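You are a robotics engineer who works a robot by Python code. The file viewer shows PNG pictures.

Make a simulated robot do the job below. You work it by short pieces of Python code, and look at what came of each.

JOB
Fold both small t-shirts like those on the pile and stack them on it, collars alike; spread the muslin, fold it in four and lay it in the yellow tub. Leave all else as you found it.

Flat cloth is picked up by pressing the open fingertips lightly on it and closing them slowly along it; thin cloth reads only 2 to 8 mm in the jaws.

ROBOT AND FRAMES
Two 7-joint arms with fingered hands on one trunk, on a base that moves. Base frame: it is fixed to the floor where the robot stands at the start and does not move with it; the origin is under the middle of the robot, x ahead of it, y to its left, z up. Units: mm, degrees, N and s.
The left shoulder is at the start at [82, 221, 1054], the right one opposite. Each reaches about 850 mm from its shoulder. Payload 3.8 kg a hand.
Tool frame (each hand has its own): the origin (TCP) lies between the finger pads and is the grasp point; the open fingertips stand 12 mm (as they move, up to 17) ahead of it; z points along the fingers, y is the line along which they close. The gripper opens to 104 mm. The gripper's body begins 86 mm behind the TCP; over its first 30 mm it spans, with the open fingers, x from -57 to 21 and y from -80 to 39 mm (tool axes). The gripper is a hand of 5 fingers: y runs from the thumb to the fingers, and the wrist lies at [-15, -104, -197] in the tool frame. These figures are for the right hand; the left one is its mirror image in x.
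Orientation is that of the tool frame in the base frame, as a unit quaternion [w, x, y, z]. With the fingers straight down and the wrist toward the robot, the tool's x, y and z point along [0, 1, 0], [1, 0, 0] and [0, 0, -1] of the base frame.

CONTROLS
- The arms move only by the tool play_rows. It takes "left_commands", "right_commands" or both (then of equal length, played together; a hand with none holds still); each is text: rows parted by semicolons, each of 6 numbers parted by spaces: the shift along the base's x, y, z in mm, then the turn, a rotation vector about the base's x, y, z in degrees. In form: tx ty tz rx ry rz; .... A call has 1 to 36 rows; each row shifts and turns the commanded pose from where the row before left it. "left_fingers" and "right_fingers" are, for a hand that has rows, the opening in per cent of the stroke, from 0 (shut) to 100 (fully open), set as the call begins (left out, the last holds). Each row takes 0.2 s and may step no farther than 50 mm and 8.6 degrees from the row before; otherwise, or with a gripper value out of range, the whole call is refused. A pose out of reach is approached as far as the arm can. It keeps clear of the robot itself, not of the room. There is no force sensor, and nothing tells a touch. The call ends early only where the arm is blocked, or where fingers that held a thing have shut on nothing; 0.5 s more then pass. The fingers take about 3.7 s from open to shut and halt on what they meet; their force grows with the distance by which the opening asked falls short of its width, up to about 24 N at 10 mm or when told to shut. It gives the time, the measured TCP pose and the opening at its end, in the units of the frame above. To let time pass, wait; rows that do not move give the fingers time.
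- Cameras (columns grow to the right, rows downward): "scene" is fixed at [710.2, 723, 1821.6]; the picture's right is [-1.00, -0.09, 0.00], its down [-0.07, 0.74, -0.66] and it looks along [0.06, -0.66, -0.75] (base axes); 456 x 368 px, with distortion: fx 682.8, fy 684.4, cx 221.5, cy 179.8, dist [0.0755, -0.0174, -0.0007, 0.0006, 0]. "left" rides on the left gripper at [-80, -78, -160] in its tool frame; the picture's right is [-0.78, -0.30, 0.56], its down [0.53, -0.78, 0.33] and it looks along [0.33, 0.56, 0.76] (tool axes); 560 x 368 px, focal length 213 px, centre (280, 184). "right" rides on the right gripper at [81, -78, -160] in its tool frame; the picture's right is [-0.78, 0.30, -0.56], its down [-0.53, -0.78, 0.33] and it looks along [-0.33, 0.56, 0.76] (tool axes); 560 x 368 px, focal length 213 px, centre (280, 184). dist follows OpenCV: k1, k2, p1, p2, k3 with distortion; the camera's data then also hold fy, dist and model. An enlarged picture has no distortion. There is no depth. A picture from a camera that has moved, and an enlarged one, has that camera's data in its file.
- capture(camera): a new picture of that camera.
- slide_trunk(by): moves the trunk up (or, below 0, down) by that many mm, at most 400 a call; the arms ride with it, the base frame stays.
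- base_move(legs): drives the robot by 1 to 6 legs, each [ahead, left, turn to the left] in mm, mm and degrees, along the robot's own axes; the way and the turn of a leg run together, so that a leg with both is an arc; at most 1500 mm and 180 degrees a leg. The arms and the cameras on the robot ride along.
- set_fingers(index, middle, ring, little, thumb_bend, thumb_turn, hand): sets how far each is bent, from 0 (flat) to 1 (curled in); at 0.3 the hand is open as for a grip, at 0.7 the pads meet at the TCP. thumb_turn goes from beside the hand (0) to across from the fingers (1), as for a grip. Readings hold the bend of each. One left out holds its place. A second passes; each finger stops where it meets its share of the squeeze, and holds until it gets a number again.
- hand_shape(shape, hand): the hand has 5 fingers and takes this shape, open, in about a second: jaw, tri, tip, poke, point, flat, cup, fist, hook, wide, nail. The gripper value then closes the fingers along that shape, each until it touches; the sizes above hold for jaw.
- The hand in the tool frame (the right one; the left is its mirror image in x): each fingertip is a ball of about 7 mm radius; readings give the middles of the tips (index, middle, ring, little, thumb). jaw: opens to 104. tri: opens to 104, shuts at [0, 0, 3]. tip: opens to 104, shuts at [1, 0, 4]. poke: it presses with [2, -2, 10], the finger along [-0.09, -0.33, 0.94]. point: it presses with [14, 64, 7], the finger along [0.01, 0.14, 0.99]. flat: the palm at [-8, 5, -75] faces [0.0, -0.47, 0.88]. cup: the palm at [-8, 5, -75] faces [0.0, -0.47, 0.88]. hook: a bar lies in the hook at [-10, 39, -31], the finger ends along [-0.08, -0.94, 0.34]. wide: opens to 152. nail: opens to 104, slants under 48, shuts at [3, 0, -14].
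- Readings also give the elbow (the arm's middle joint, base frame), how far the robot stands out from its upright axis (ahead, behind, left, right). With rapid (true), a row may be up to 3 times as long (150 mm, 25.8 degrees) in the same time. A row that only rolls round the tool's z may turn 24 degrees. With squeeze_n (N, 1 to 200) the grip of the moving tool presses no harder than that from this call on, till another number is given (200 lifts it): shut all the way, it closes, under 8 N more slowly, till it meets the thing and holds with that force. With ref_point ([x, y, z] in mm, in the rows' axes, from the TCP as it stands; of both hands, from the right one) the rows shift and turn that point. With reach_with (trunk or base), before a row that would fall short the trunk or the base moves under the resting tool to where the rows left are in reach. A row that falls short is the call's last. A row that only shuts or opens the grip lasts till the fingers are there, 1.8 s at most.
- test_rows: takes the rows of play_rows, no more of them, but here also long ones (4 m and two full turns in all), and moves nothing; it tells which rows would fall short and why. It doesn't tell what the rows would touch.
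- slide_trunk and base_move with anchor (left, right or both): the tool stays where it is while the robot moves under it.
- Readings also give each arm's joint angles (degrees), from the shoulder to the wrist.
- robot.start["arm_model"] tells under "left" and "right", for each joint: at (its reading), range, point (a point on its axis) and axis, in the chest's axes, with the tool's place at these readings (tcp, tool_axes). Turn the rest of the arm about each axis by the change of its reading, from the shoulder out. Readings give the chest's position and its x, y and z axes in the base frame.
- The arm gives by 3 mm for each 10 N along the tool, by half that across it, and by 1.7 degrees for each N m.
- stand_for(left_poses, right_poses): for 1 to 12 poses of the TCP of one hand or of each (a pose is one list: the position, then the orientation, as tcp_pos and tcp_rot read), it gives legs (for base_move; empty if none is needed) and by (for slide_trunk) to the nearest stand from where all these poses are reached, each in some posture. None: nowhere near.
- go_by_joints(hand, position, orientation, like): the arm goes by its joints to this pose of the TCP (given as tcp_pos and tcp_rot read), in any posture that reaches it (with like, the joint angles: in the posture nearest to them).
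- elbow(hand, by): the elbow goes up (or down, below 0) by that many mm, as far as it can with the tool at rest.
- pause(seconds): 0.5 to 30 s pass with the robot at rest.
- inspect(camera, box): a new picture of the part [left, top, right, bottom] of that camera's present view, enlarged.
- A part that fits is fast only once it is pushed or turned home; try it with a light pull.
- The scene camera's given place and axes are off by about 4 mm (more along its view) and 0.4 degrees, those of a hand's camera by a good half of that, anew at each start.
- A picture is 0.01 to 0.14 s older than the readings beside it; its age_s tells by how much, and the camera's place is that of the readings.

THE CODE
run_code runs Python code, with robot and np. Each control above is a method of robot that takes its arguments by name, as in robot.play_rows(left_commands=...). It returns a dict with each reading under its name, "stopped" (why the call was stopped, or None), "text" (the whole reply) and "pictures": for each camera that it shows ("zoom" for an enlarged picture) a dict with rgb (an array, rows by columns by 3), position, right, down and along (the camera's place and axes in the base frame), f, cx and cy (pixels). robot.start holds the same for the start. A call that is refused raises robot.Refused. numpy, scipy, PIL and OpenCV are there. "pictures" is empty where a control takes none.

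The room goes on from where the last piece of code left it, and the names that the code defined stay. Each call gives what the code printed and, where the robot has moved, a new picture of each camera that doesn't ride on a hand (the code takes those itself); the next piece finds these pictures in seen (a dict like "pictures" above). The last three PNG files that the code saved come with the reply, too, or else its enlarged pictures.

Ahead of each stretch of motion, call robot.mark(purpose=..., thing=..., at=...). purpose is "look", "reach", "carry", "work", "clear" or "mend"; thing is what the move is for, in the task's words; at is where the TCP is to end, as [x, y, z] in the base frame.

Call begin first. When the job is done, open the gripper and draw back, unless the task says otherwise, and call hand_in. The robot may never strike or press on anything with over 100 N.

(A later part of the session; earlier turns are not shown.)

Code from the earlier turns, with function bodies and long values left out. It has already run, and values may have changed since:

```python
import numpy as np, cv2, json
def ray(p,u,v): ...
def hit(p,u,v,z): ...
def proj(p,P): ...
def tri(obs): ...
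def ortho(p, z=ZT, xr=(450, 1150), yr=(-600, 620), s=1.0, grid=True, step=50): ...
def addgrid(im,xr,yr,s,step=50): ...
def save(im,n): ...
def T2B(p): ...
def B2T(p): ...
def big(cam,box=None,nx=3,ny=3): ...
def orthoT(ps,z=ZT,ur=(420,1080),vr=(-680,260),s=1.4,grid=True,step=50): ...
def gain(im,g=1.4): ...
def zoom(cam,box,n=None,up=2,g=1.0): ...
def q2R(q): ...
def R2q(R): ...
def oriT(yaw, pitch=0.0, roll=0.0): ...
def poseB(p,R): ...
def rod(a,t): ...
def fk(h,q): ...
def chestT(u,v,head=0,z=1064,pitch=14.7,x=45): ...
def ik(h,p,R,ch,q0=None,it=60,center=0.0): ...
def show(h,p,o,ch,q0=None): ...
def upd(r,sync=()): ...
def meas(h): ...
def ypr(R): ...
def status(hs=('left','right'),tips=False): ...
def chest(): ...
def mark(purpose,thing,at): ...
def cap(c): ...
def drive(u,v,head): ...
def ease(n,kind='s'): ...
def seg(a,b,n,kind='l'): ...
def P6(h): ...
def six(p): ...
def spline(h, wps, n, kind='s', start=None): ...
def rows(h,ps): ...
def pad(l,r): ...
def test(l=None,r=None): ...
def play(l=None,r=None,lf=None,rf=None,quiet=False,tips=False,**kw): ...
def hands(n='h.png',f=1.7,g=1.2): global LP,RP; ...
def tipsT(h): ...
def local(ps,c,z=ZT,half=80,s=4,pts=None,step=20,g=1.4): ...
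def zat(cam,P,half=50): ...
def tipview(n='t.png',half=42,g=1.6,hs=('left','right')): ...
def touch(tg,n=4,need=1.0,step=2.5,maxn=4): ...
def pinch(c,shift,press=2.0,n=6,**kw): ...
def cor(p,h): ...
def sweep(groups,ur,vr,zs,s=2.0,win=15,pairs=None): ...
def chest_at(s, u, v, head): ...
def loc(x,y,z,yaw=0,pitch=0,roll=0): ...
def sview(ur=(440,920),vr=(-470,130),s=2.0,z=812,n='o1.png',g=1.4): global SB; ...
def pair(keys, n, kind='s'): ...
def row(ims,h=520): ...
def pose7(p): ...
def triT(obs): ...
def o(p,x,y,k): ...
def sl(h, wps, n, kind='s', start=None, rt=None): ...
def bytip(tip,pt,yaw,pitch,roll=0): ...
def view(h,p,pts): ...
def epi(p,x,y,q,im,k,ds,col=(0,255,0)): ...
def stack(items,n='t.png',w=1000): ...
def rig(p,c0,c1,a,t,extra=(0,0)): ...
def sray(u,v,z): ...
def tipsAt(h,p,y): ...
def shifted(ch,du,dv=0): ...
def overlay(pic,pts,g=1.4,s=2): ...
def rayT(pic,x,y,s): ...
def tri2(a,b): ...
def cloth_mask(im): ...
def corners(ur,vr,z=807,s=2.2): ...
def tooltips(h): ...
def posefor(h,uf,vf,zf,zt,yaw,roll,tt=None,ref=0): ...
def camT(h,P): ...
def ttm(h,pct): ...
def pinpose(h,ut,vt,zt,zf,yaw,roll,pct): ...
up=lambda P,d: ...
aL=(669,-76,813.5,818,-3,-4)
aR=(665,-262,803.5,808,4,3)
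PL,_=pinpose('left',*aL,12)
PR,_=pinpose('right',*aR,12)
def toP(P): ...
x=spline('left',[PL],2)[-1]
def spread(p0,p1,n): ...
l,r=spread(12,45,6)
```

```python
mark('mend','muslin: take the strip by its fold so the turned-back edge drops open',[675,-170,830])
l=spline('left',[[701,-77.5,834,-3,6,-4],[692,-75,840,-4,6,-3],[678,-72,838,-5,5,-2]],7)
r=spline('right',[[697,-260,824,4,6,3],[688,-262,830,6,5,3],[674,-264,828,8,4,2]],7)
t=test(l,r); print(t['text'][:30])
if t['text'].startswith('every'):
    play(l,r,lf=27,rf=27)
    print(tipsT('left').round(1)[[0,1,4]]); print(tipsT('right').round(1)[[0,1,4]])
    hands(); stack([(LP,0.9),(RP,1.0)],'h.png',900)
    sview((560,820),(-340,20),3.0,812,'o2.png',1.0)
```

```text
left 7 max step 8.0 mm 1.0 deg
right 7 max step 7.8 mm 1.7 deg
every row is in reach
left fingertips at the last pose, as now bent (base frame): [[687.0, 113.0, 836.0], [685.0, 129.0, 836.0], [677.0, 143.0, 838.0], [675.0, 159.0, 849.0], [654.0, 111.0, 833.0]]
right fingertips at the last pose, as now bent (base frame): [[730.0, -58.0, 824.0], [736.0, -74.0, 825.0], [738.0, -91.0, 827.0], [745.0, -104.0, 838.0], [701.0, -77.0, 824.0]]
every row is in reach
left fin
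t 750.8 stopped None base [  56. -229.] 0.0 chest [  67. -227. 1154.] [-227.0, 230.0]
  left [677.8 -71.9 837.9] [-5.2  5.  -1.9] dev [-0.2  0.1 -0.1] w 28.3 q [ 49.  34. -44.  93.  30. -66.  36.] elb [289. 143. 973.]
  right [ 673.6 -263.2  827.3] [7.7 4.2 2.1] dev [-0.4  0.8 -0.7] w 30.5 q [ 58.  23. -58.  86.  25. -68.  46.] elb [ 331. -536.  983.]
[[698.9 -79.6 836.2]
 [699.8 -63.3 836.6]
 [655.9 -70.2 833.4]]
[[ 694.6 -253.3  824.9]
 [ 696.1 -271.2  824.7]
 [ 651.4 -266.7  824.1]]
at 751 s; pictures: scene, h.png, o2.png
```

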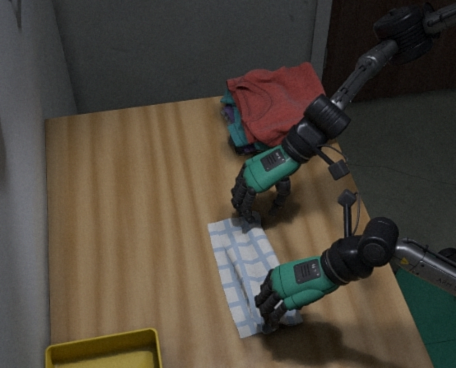

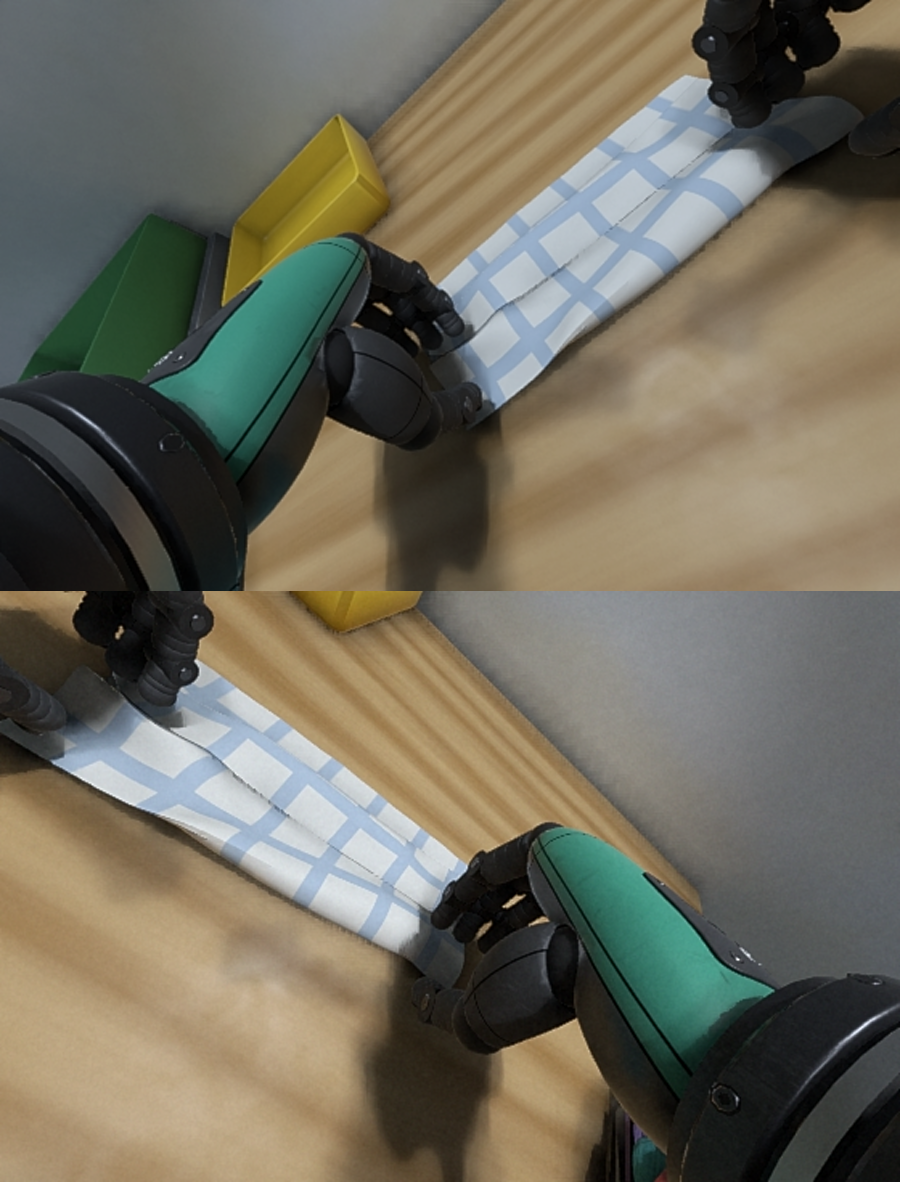

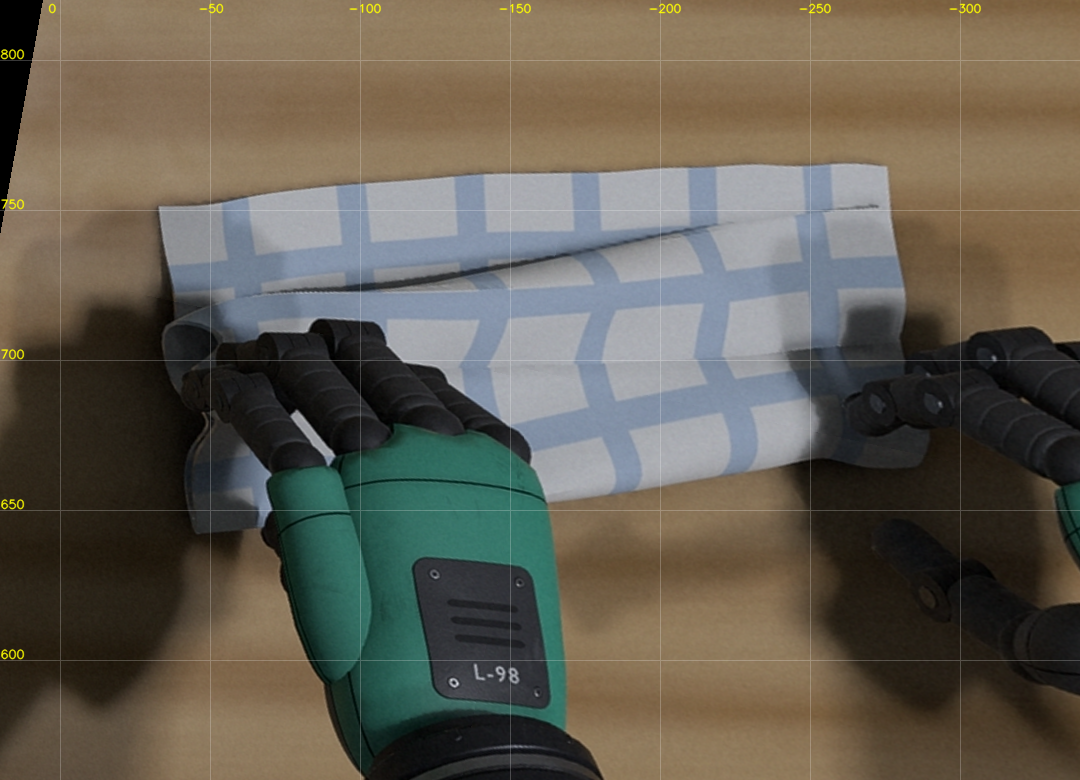

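```python
a=zat('left',[665,-100,812],55); b=zat('right',[675,-240,805],55)
print(type(a))
stack([(a,0.95),(b,1.1)],'z.png',1000)
a=local([LP],[680,-85],812,65,4.5,None,20,0.9); b=local([RP],[680,-255],804,65,4.5,None,20,1.2)
save(np.hstack([a,b]),'o1.png')
```

```text
<class 'dict'>
at 751 s; pictures: z.png, o1.png
```

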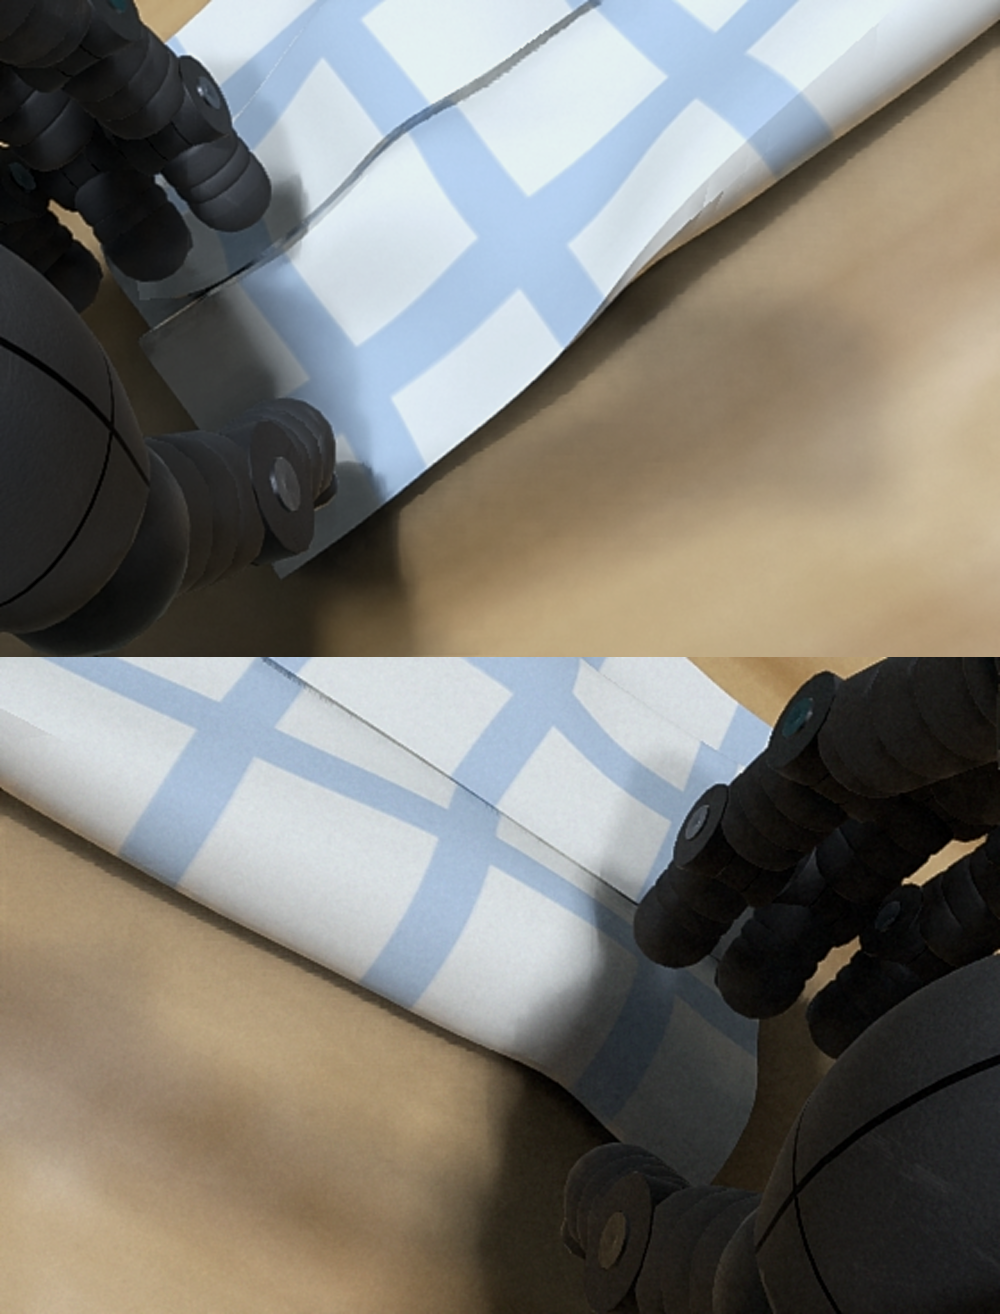

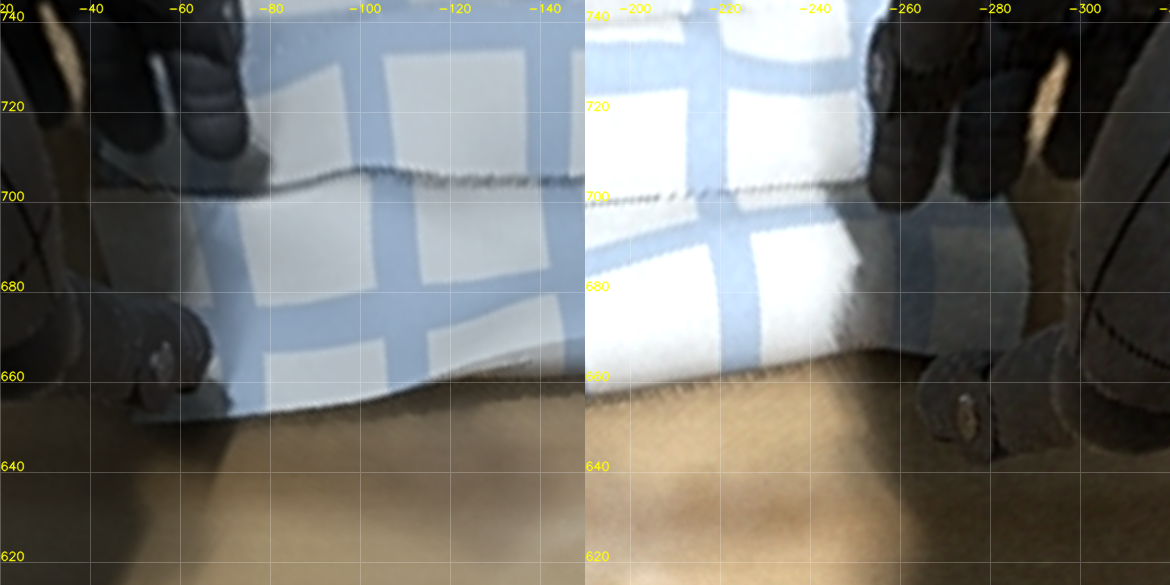

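```python
mark('reach','muslin: pinch its fold at both ends',[668,-170,812])
l=spline('left',[[666,-72,833,-5,5,-2],[661,-72,823,-5,5,-2]],4)
r=spline('right',[[675,-263,822,8,3,2],[676,-263,814,8,2,2]],4)
play(l,r,lf=23,rf=23,quiet=True)
c=touch(dict(left=[661,-72,817.5,-5,5,-2],right=[676,-263,807.5,8,2,2]),2,1.0,2.0)
print(c); print(tipsT('left').round(1)[[0,1,4]]); print(tipsT('right').round(1)[[0,1,4]])
tipview('t.png',50,1.1)
```

```text
touch {'left': (np.float64(817.5), np.float64(1.5)), 'right': (np.float64(807.5), np.float64(0.2))} None
touch {'left': (np.float64(817.5), np.float64(0.6)), 'right': (np.float64(805.5), np.float64(2.3))} None
touch {'left': (np.float64(815.5), np.float64(1.1)), 'right': (np.float64(805.5), np.float64(2.2))} None
{'left': array([661. , -72. , 816.6,  -5. ,   5. ,  -2. ]), 'right': array([ 676. , -263. ,  807.7,    8. ,    2. ,    2. ])}
[[676.7 -79.7 815.1]
 [678.3 -62.6 814.2]
 [649.4 -71.8 814.4]]
[[ 694.7 -253.8  804.2]
 [ 695.7 -269.5  803.9]
 [ 655.4 -265.4  803.6]]
at 754 s; pictures: scene, t.png
```

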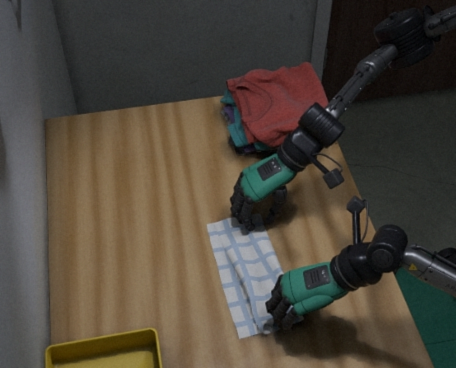

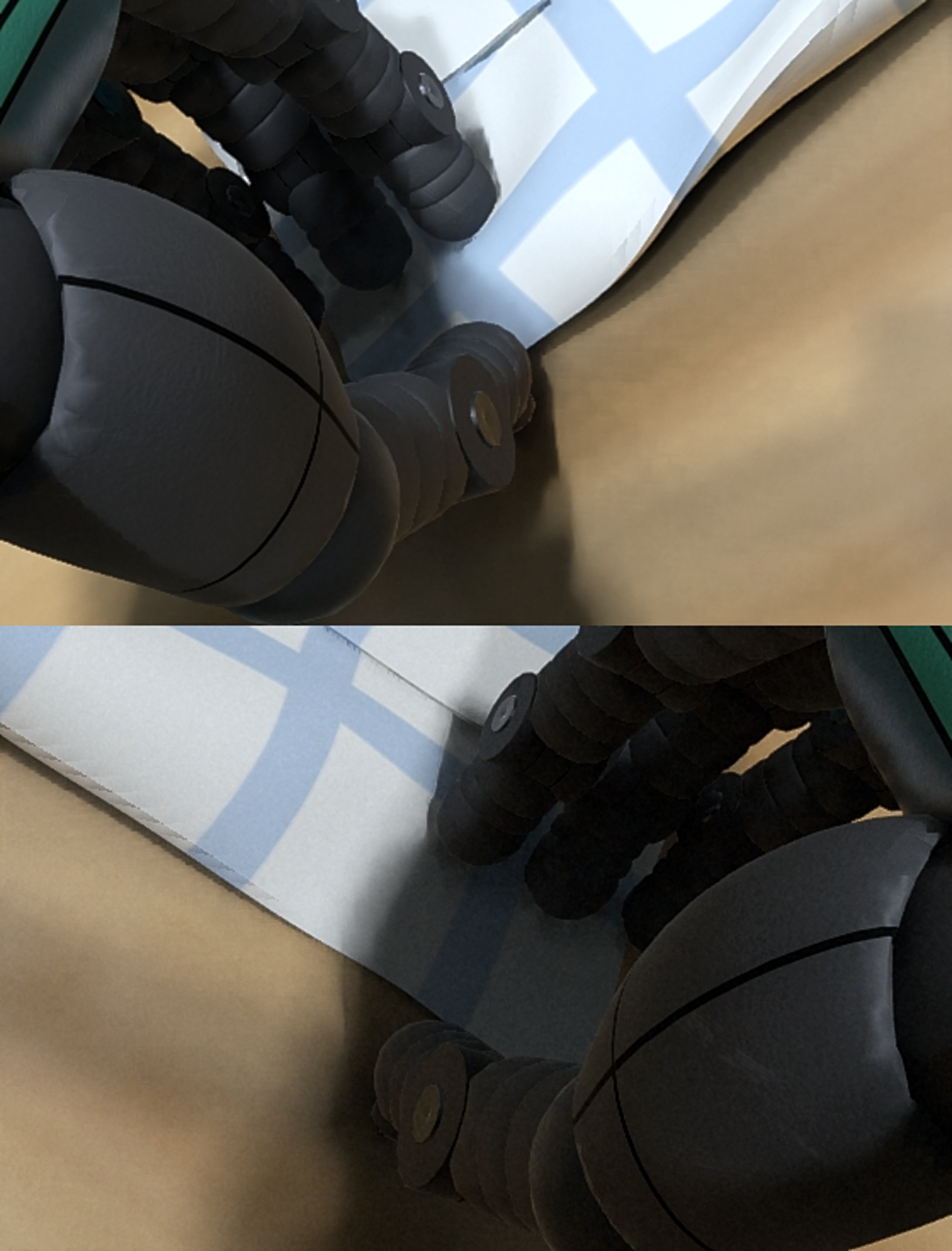

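```python
pinch(c,dict(left=[4,0],right=[7,1]),press=1.5,n=6)
print(tipsT('left').round(1)[[0,1,4]]); print(tipsT('right').round(1)[[0,1,4]])
mark('mend','muslin: lift it by the fold',[690,-170,850])
pl=P6('left'); pr=P6('right')
l=spline('left',[[pl[0]+4,pl[1],850,-5,5,-2]],5); r=spline('right',[[pr[0]+2,pr[1],841,8,3,2]],5)
play(l,r)
tipview('t.png',60,1.1)
sview((560,820),(-340,20),3.0,812,'o2.png',1.0)
```

```text
t 756.3 stopped None base [  56. -229.] 0.0 chest [  66. -227. 1154.] [-227.0, 230.0]
  left [664.  -72.3 818.5] [-5.1  5.3 -2. ] dev [-1.  -0.3  3.4] w 8.4 q [ 47.  36. -45.  95.  28. -64.  38.] elb [278. 149. 968.]
    tips [[-4.7, 10.0, 3.0], [10.5, 11.0, 2.6], [27.6, 5.5, -0.8], [42.2, 9.4, -11.4], [-1.1, -3.4, 0.5]] [0.68, 0.67, 0.7, 0.7, 0.68, 1.0]
  right [ 681.9 -261.2  807.6] [8.1 2.4 1.8] dev [-1.1  0.8  1.4] w 0.0 q [ 59.  20. -59.  80.  26. -65.  44.] elb [ 335. -523.  982.]
    tips [[5.9, 3.9, 5.0], [-9.5, 1.1, 2.9], [-28.4, -0.1, 1.0], [-42.3, 1.9, -12.7], [-1.1, -0.9, 2.8]] [0.68, 0.72, 0.72, 0.72, 0.7, 1.0]
[[673.7 -78.  816.6]
 [676.1 -63.  816.6]
 [660.6 -73.1 817.7]]
[[ 685.1 -254.7  803. ]
 [ 684.5 -270.4  804.4]
 [ 681.3 -262.4  804.7]]
t 757.9 stopped None base [  56. -229.] 0.0 chest [  67. -227. 1154.] [-227.0, 230.0]
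  left [669.4 -72.  849.8] [-5.2  5.  -1.9] dev [ 0.4  0.  -0.2] w 5.6 q [ 50.  36. -44.  96.  30. -68.  37.] elb [287. 150. 977.]
  right [ 684.5 -261.3  840.2] [8.  3.1 1.9] dev [-0.5  0.7 -0.8] w 0.0 q [ 60.  21. -57.  83.  27. -69.  44.] elb [ 340. -528.  990.]
at 760 s; pictures: scene, t.png, o2.png
```

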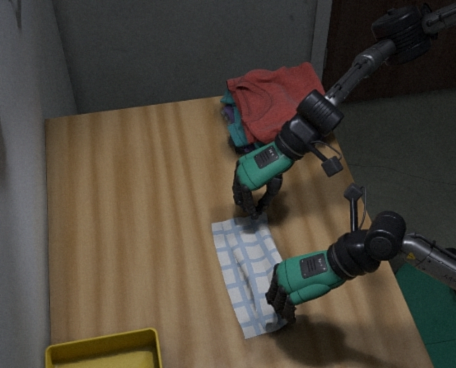

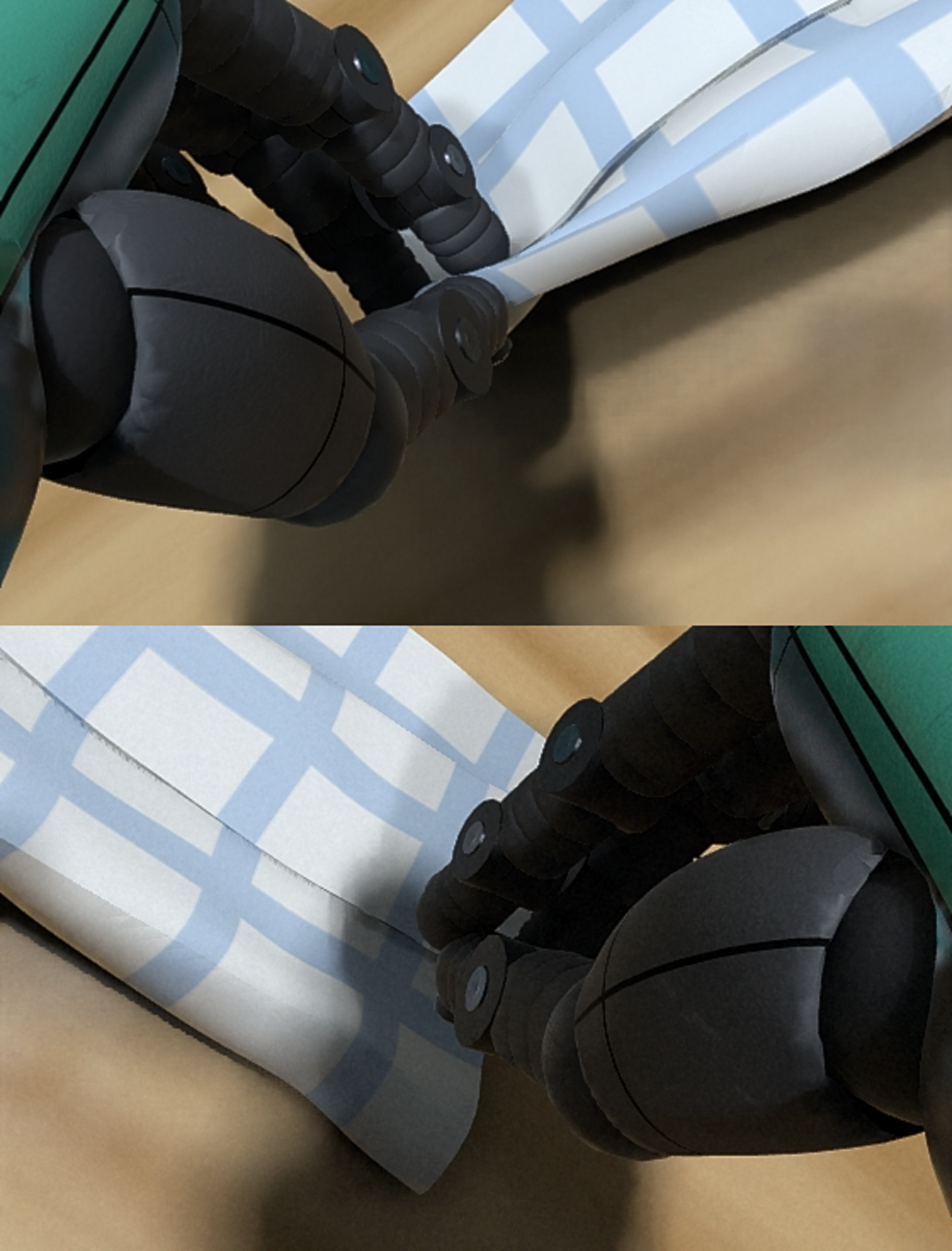

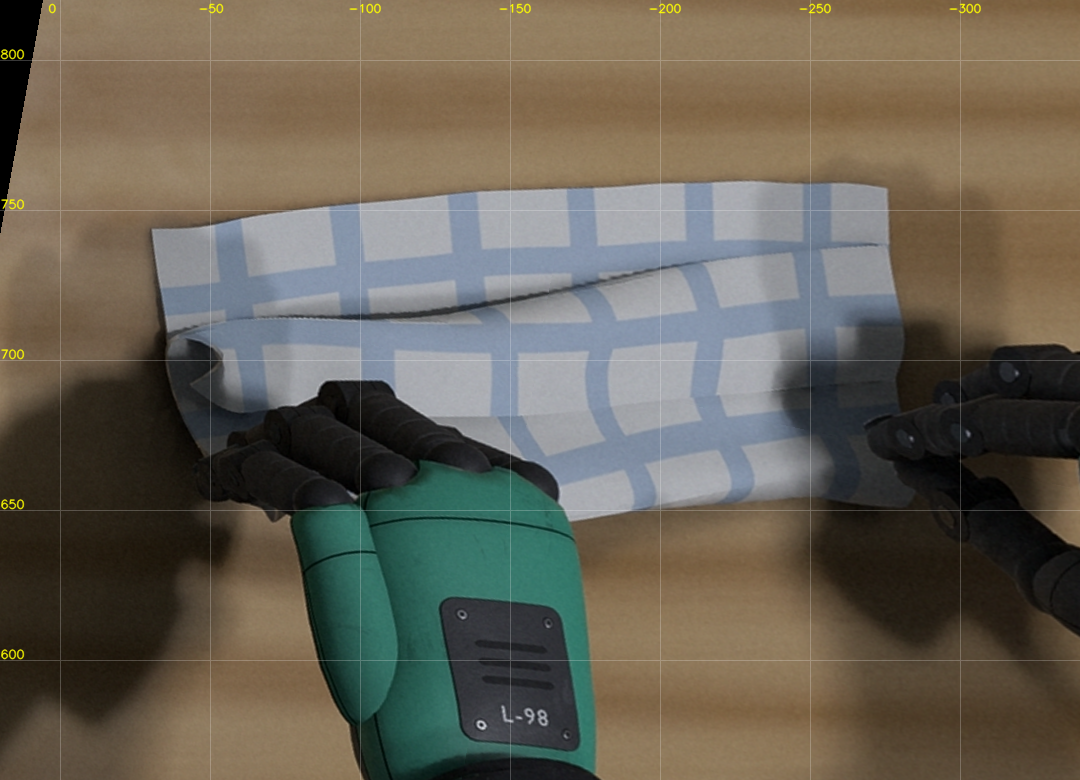

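```python
mark('mend','muslin: pinch the right end of the fold again',[666,-262,808])
r=spline('right',[[672,-262,836,8,6,2],[665,-262,824,8,8,2],[664,-262,818,8,8,2]],6)
play(None,r,rf=24,quiet=True)
print(tipsT('right').round(1)[[0,1,4]])
hands()
b=local([RP],[670,-255],804,55,6,tipsT('right')[[0,1,4]][:,:2] if False else None,10,1.3)
save(b,'o1.png'); tipview('t.png',50,1.3,('right',))
```

```text
[[ 682.5 -252.2  816. ]
 [ 686.3 -268.9  815.4]
 [ 643.6 -264.   811.1]]
at 762 s; pictures: scene, h.png, o1.png, t.png
```

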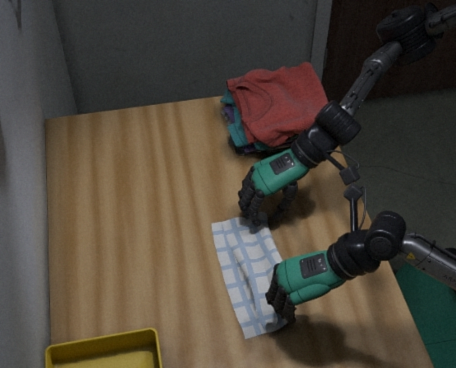

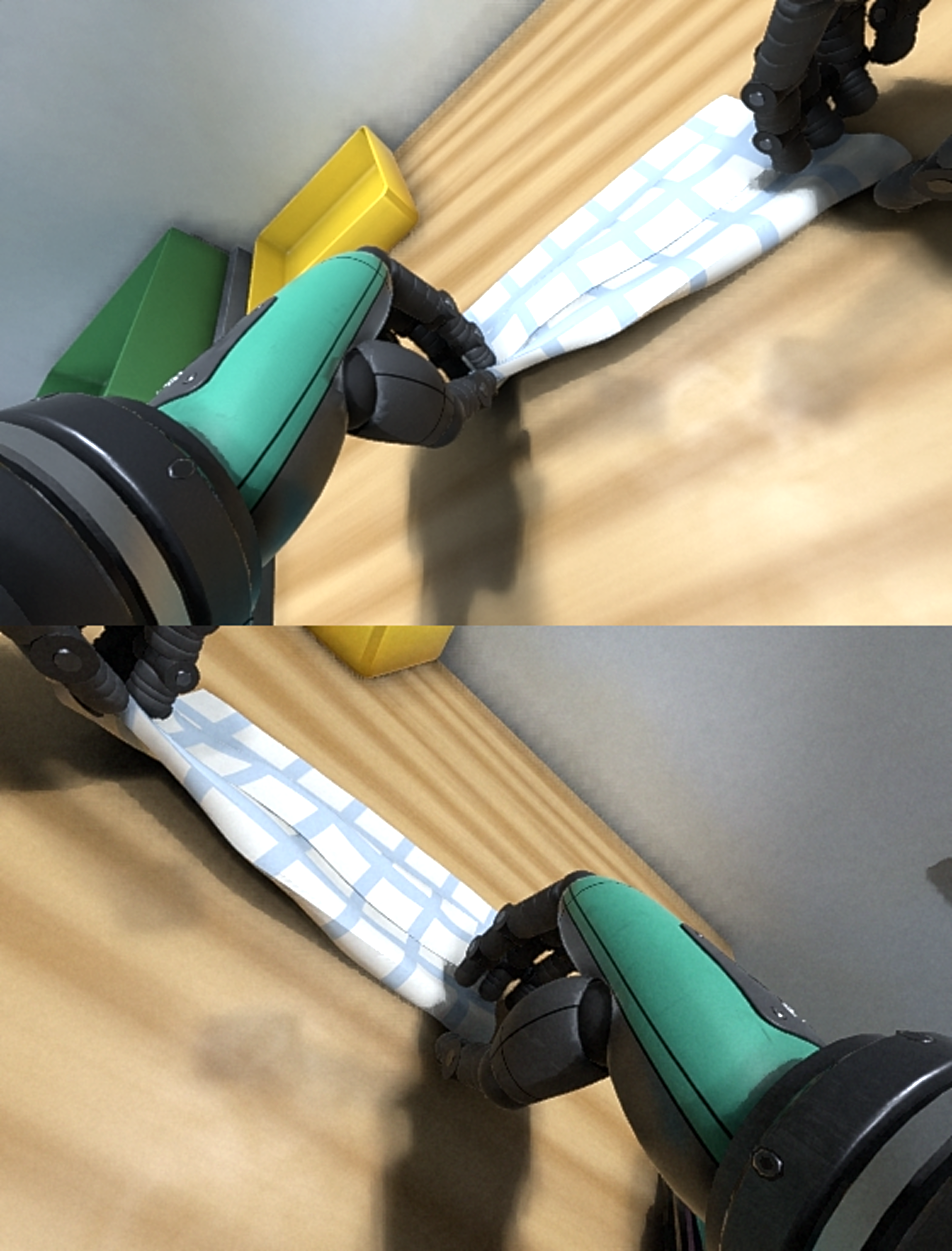

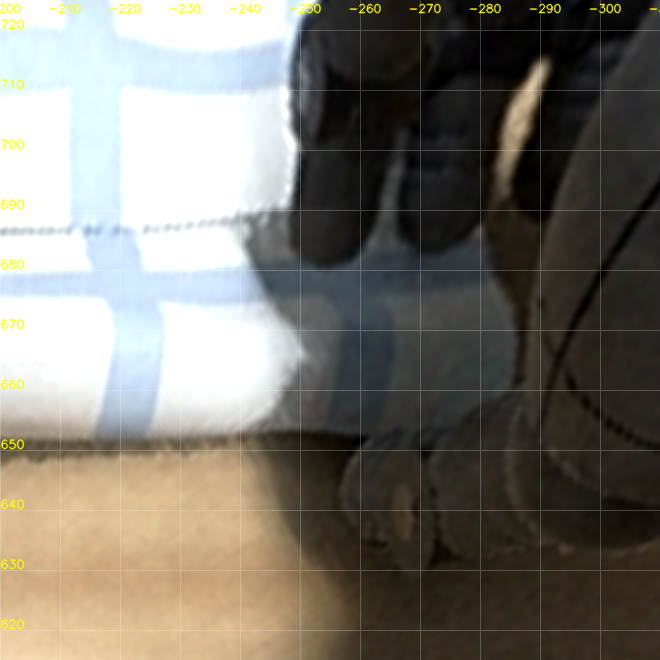

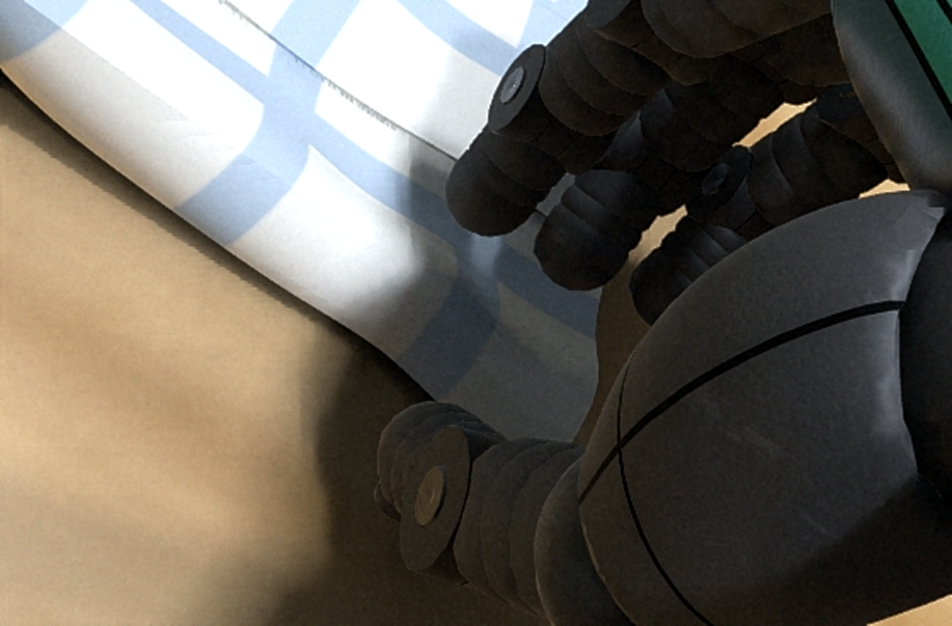

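```python
c=touch(dict(right=[662,-262,809,8,8,2]),3,1.0,2.0)
print(c); print(tipsT('right').round(1)[[0,1,4]])
tipview('t0.png',50,1.3,('right',))
pinch(c,dict(right=[7,1]),press=2.5,n=6)
print(tipsT('right').round(1)[[0,1,4]])
tipview('t.png',50,1.3,('right',))
```

```text
touch {'right': (np.float64(809.0), np.float64(0.6))} None
touch {'right': (np.float64(807.0), np.float64(2.3))} None
{'right': array([ 662. , -262. ,  809.3,    8. ,    8. ,    2. ])}
[[ 679.9 -252.5  808.4]
 [ 683.7 -269.2  807.7]
 [ 642.3 -263.7  803.9]]
t 765.0 stopped None base [  56. -229.] 0.0 chest [  67. -227. 1154.] [-227.0, 230.0]
  right [ 668.6 -260.3  808. ] [8.2 8.1 2.1] dev [-0.4  0.7  1.2] w 0.0 q [ 55.  24. -59.  88.  19. -63.  50.] elb [ 319. -542.  970.]
    tips [[6.0, 4.4, 4.9], [-9.2, -2.5, 3.1], [-27.8, -1.5, 0.2], [-42.6, 0.8, -12.1], [0.0, -1.3, 1.5]] [0.69, 0.72, 0.72, 0.72, 0.7, 1.0]
[[ 672.7 -253.5  804. ]
 [ 667.9 -269.5  804.2]
 [ 667.5 -260.4  806.3]]
at 765 s; pictures: scene, t0.png, t.png
```

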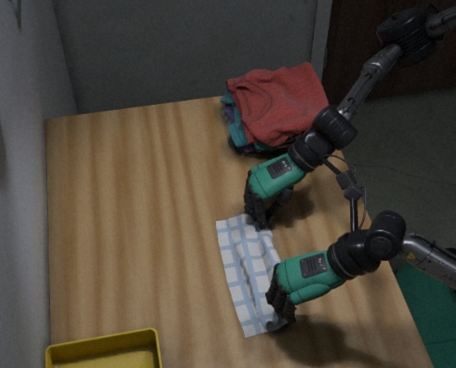

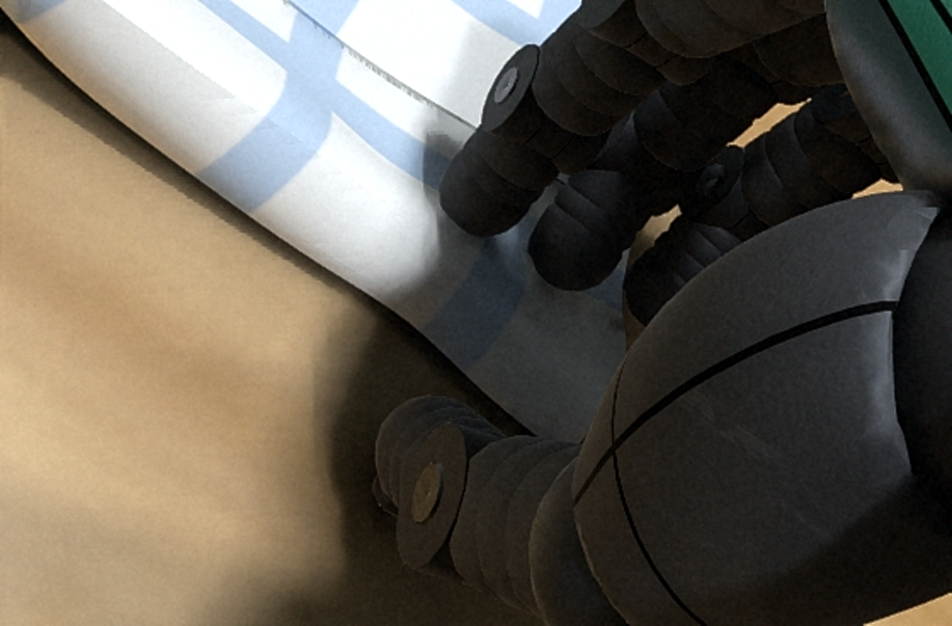

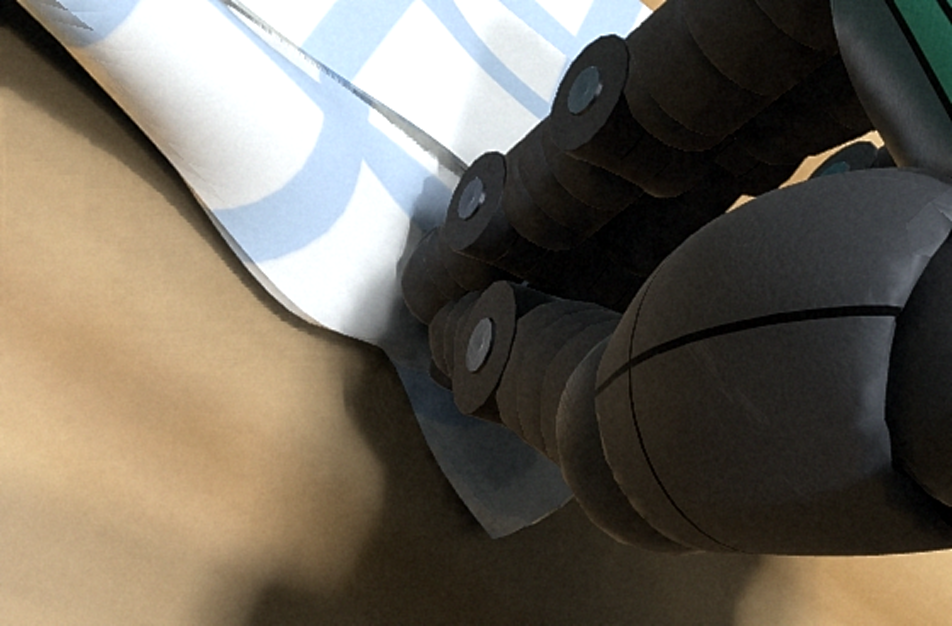

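```python
mark('mend','muslin: get the right thumb under the fold',[650,-255,825])
r=spline('right',[[668,-261,822,8,9,2]],3)
play(None,r,quiet=True)
r=spline('right',[[658,-259,830,8,14,2],[650,-257,829,8,18,2]],5)
play(None,r,rf=26,quiet=True)
print(tipsT('right').round(1)[[0,1,4]])
hands()
sview((560,820),(-340,20),3.0,812,'o2.png',1.0)
a=zat('left',[655,-220,812],75); b=zat('right',[660,-225,805],75)
stack([(a,0.95),(b,1.0)],'z.png',1000)
```

```text
[[ 669.7 -246.2  830.5]
 [ 672.  -263.4  830.8]
 [ 630.3 -258.4  819.8]]
at 768 s; pictures: scene, h.png, o2.png, z.png
```

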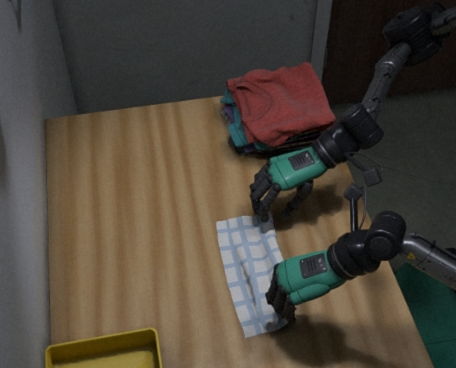

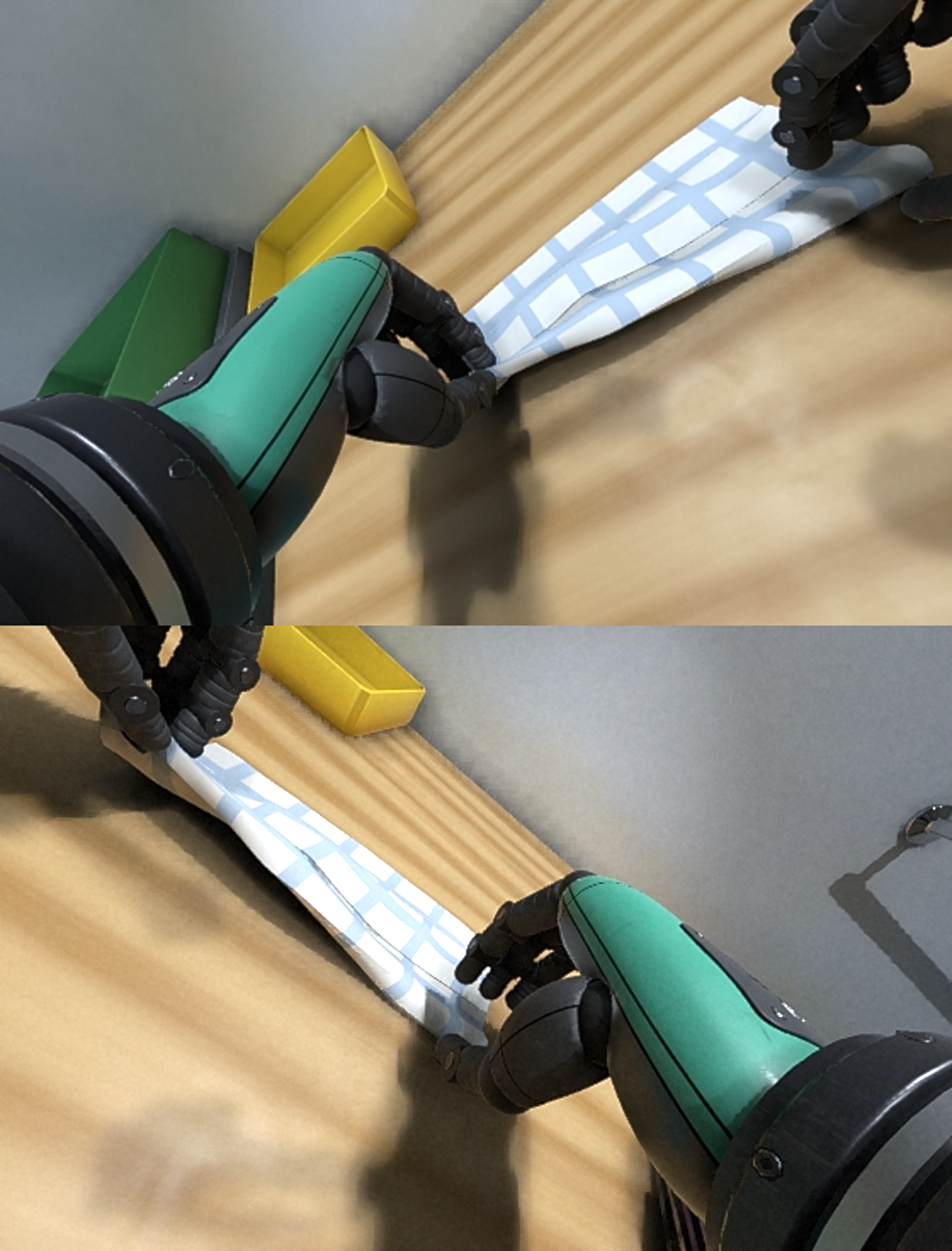

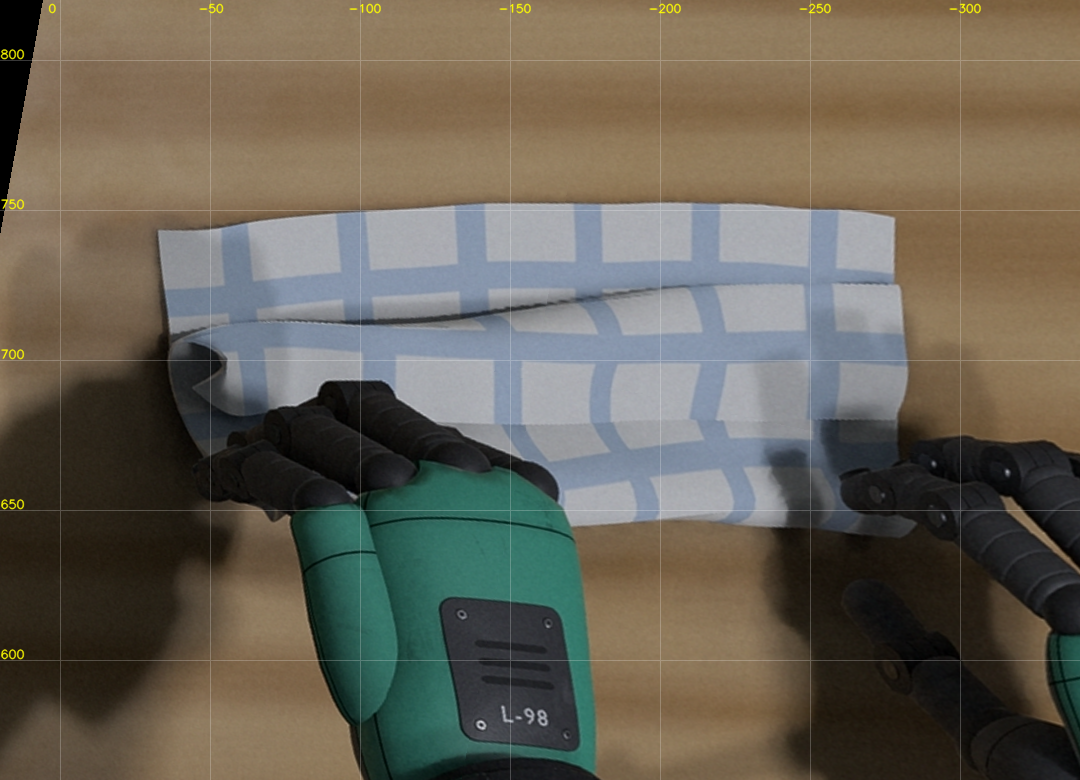

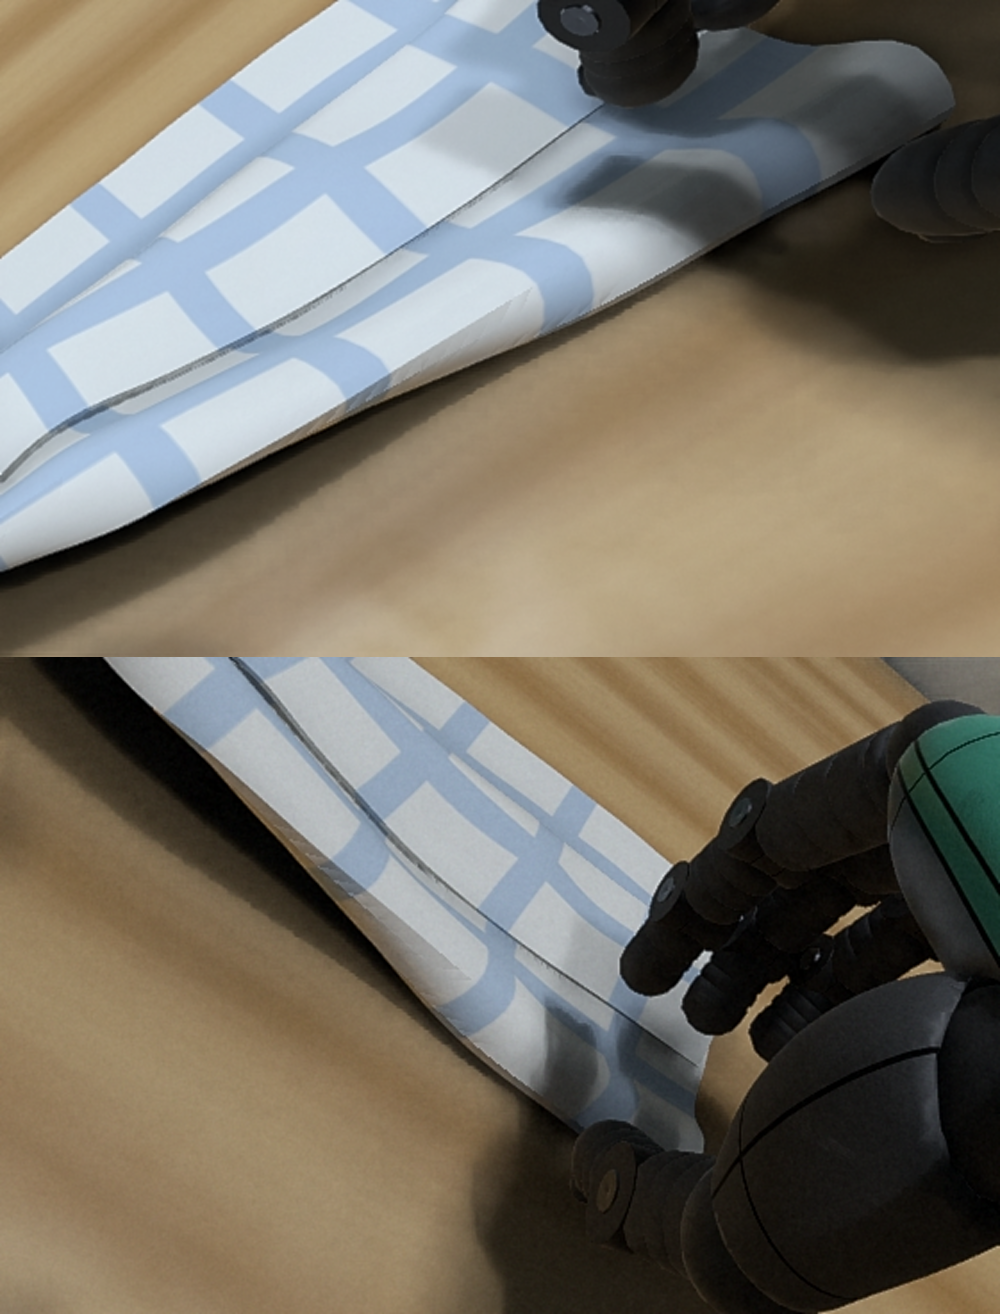

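```python
mark('mend','muslin: raise the fold for the right hand',[655,-90,925])
l=spline('left',[[664,-78,885,-7,10,-4],[655,-92,925,-10,14,-6]],8)
t=test(l,None); print(t['text'][:30])
play(l,None)
hands()
sview((560,820),(-340,20),3.0,812,'o2.png',1.0)
a=zat('right',[650,-200,820],95)
stack([(a,1.0)],'z.png',1000)
```

```text
left 8 max step 12.1 mm 1.8 deg
every row is in reach
left fingertips at the last pose, as now bent (base frame): [[667.0, 85.0, 924.0], [664.0, 102.0, 922.0], [656.0, 117.0, 923.0], [654.0, 133.0, 934.0], [653.0, 88.0, 923.0]]
every row is in reach
left fin
t 769.7 stopped None base [  56. -229.] 0.0 chest [  67. -227. 1154.] [-227.0, 230.0]
  left [654.6 -91.4 924.8] [-10.1  14.   -6.1] dev [-0.4  0.6 -0.2] w 2.5 q [ 48.  40. -39. 108.  34. -65.  37.] elb [275. 171. 985.]
at 770 s; pictures: scene, h.png, o2.png, z.png
```

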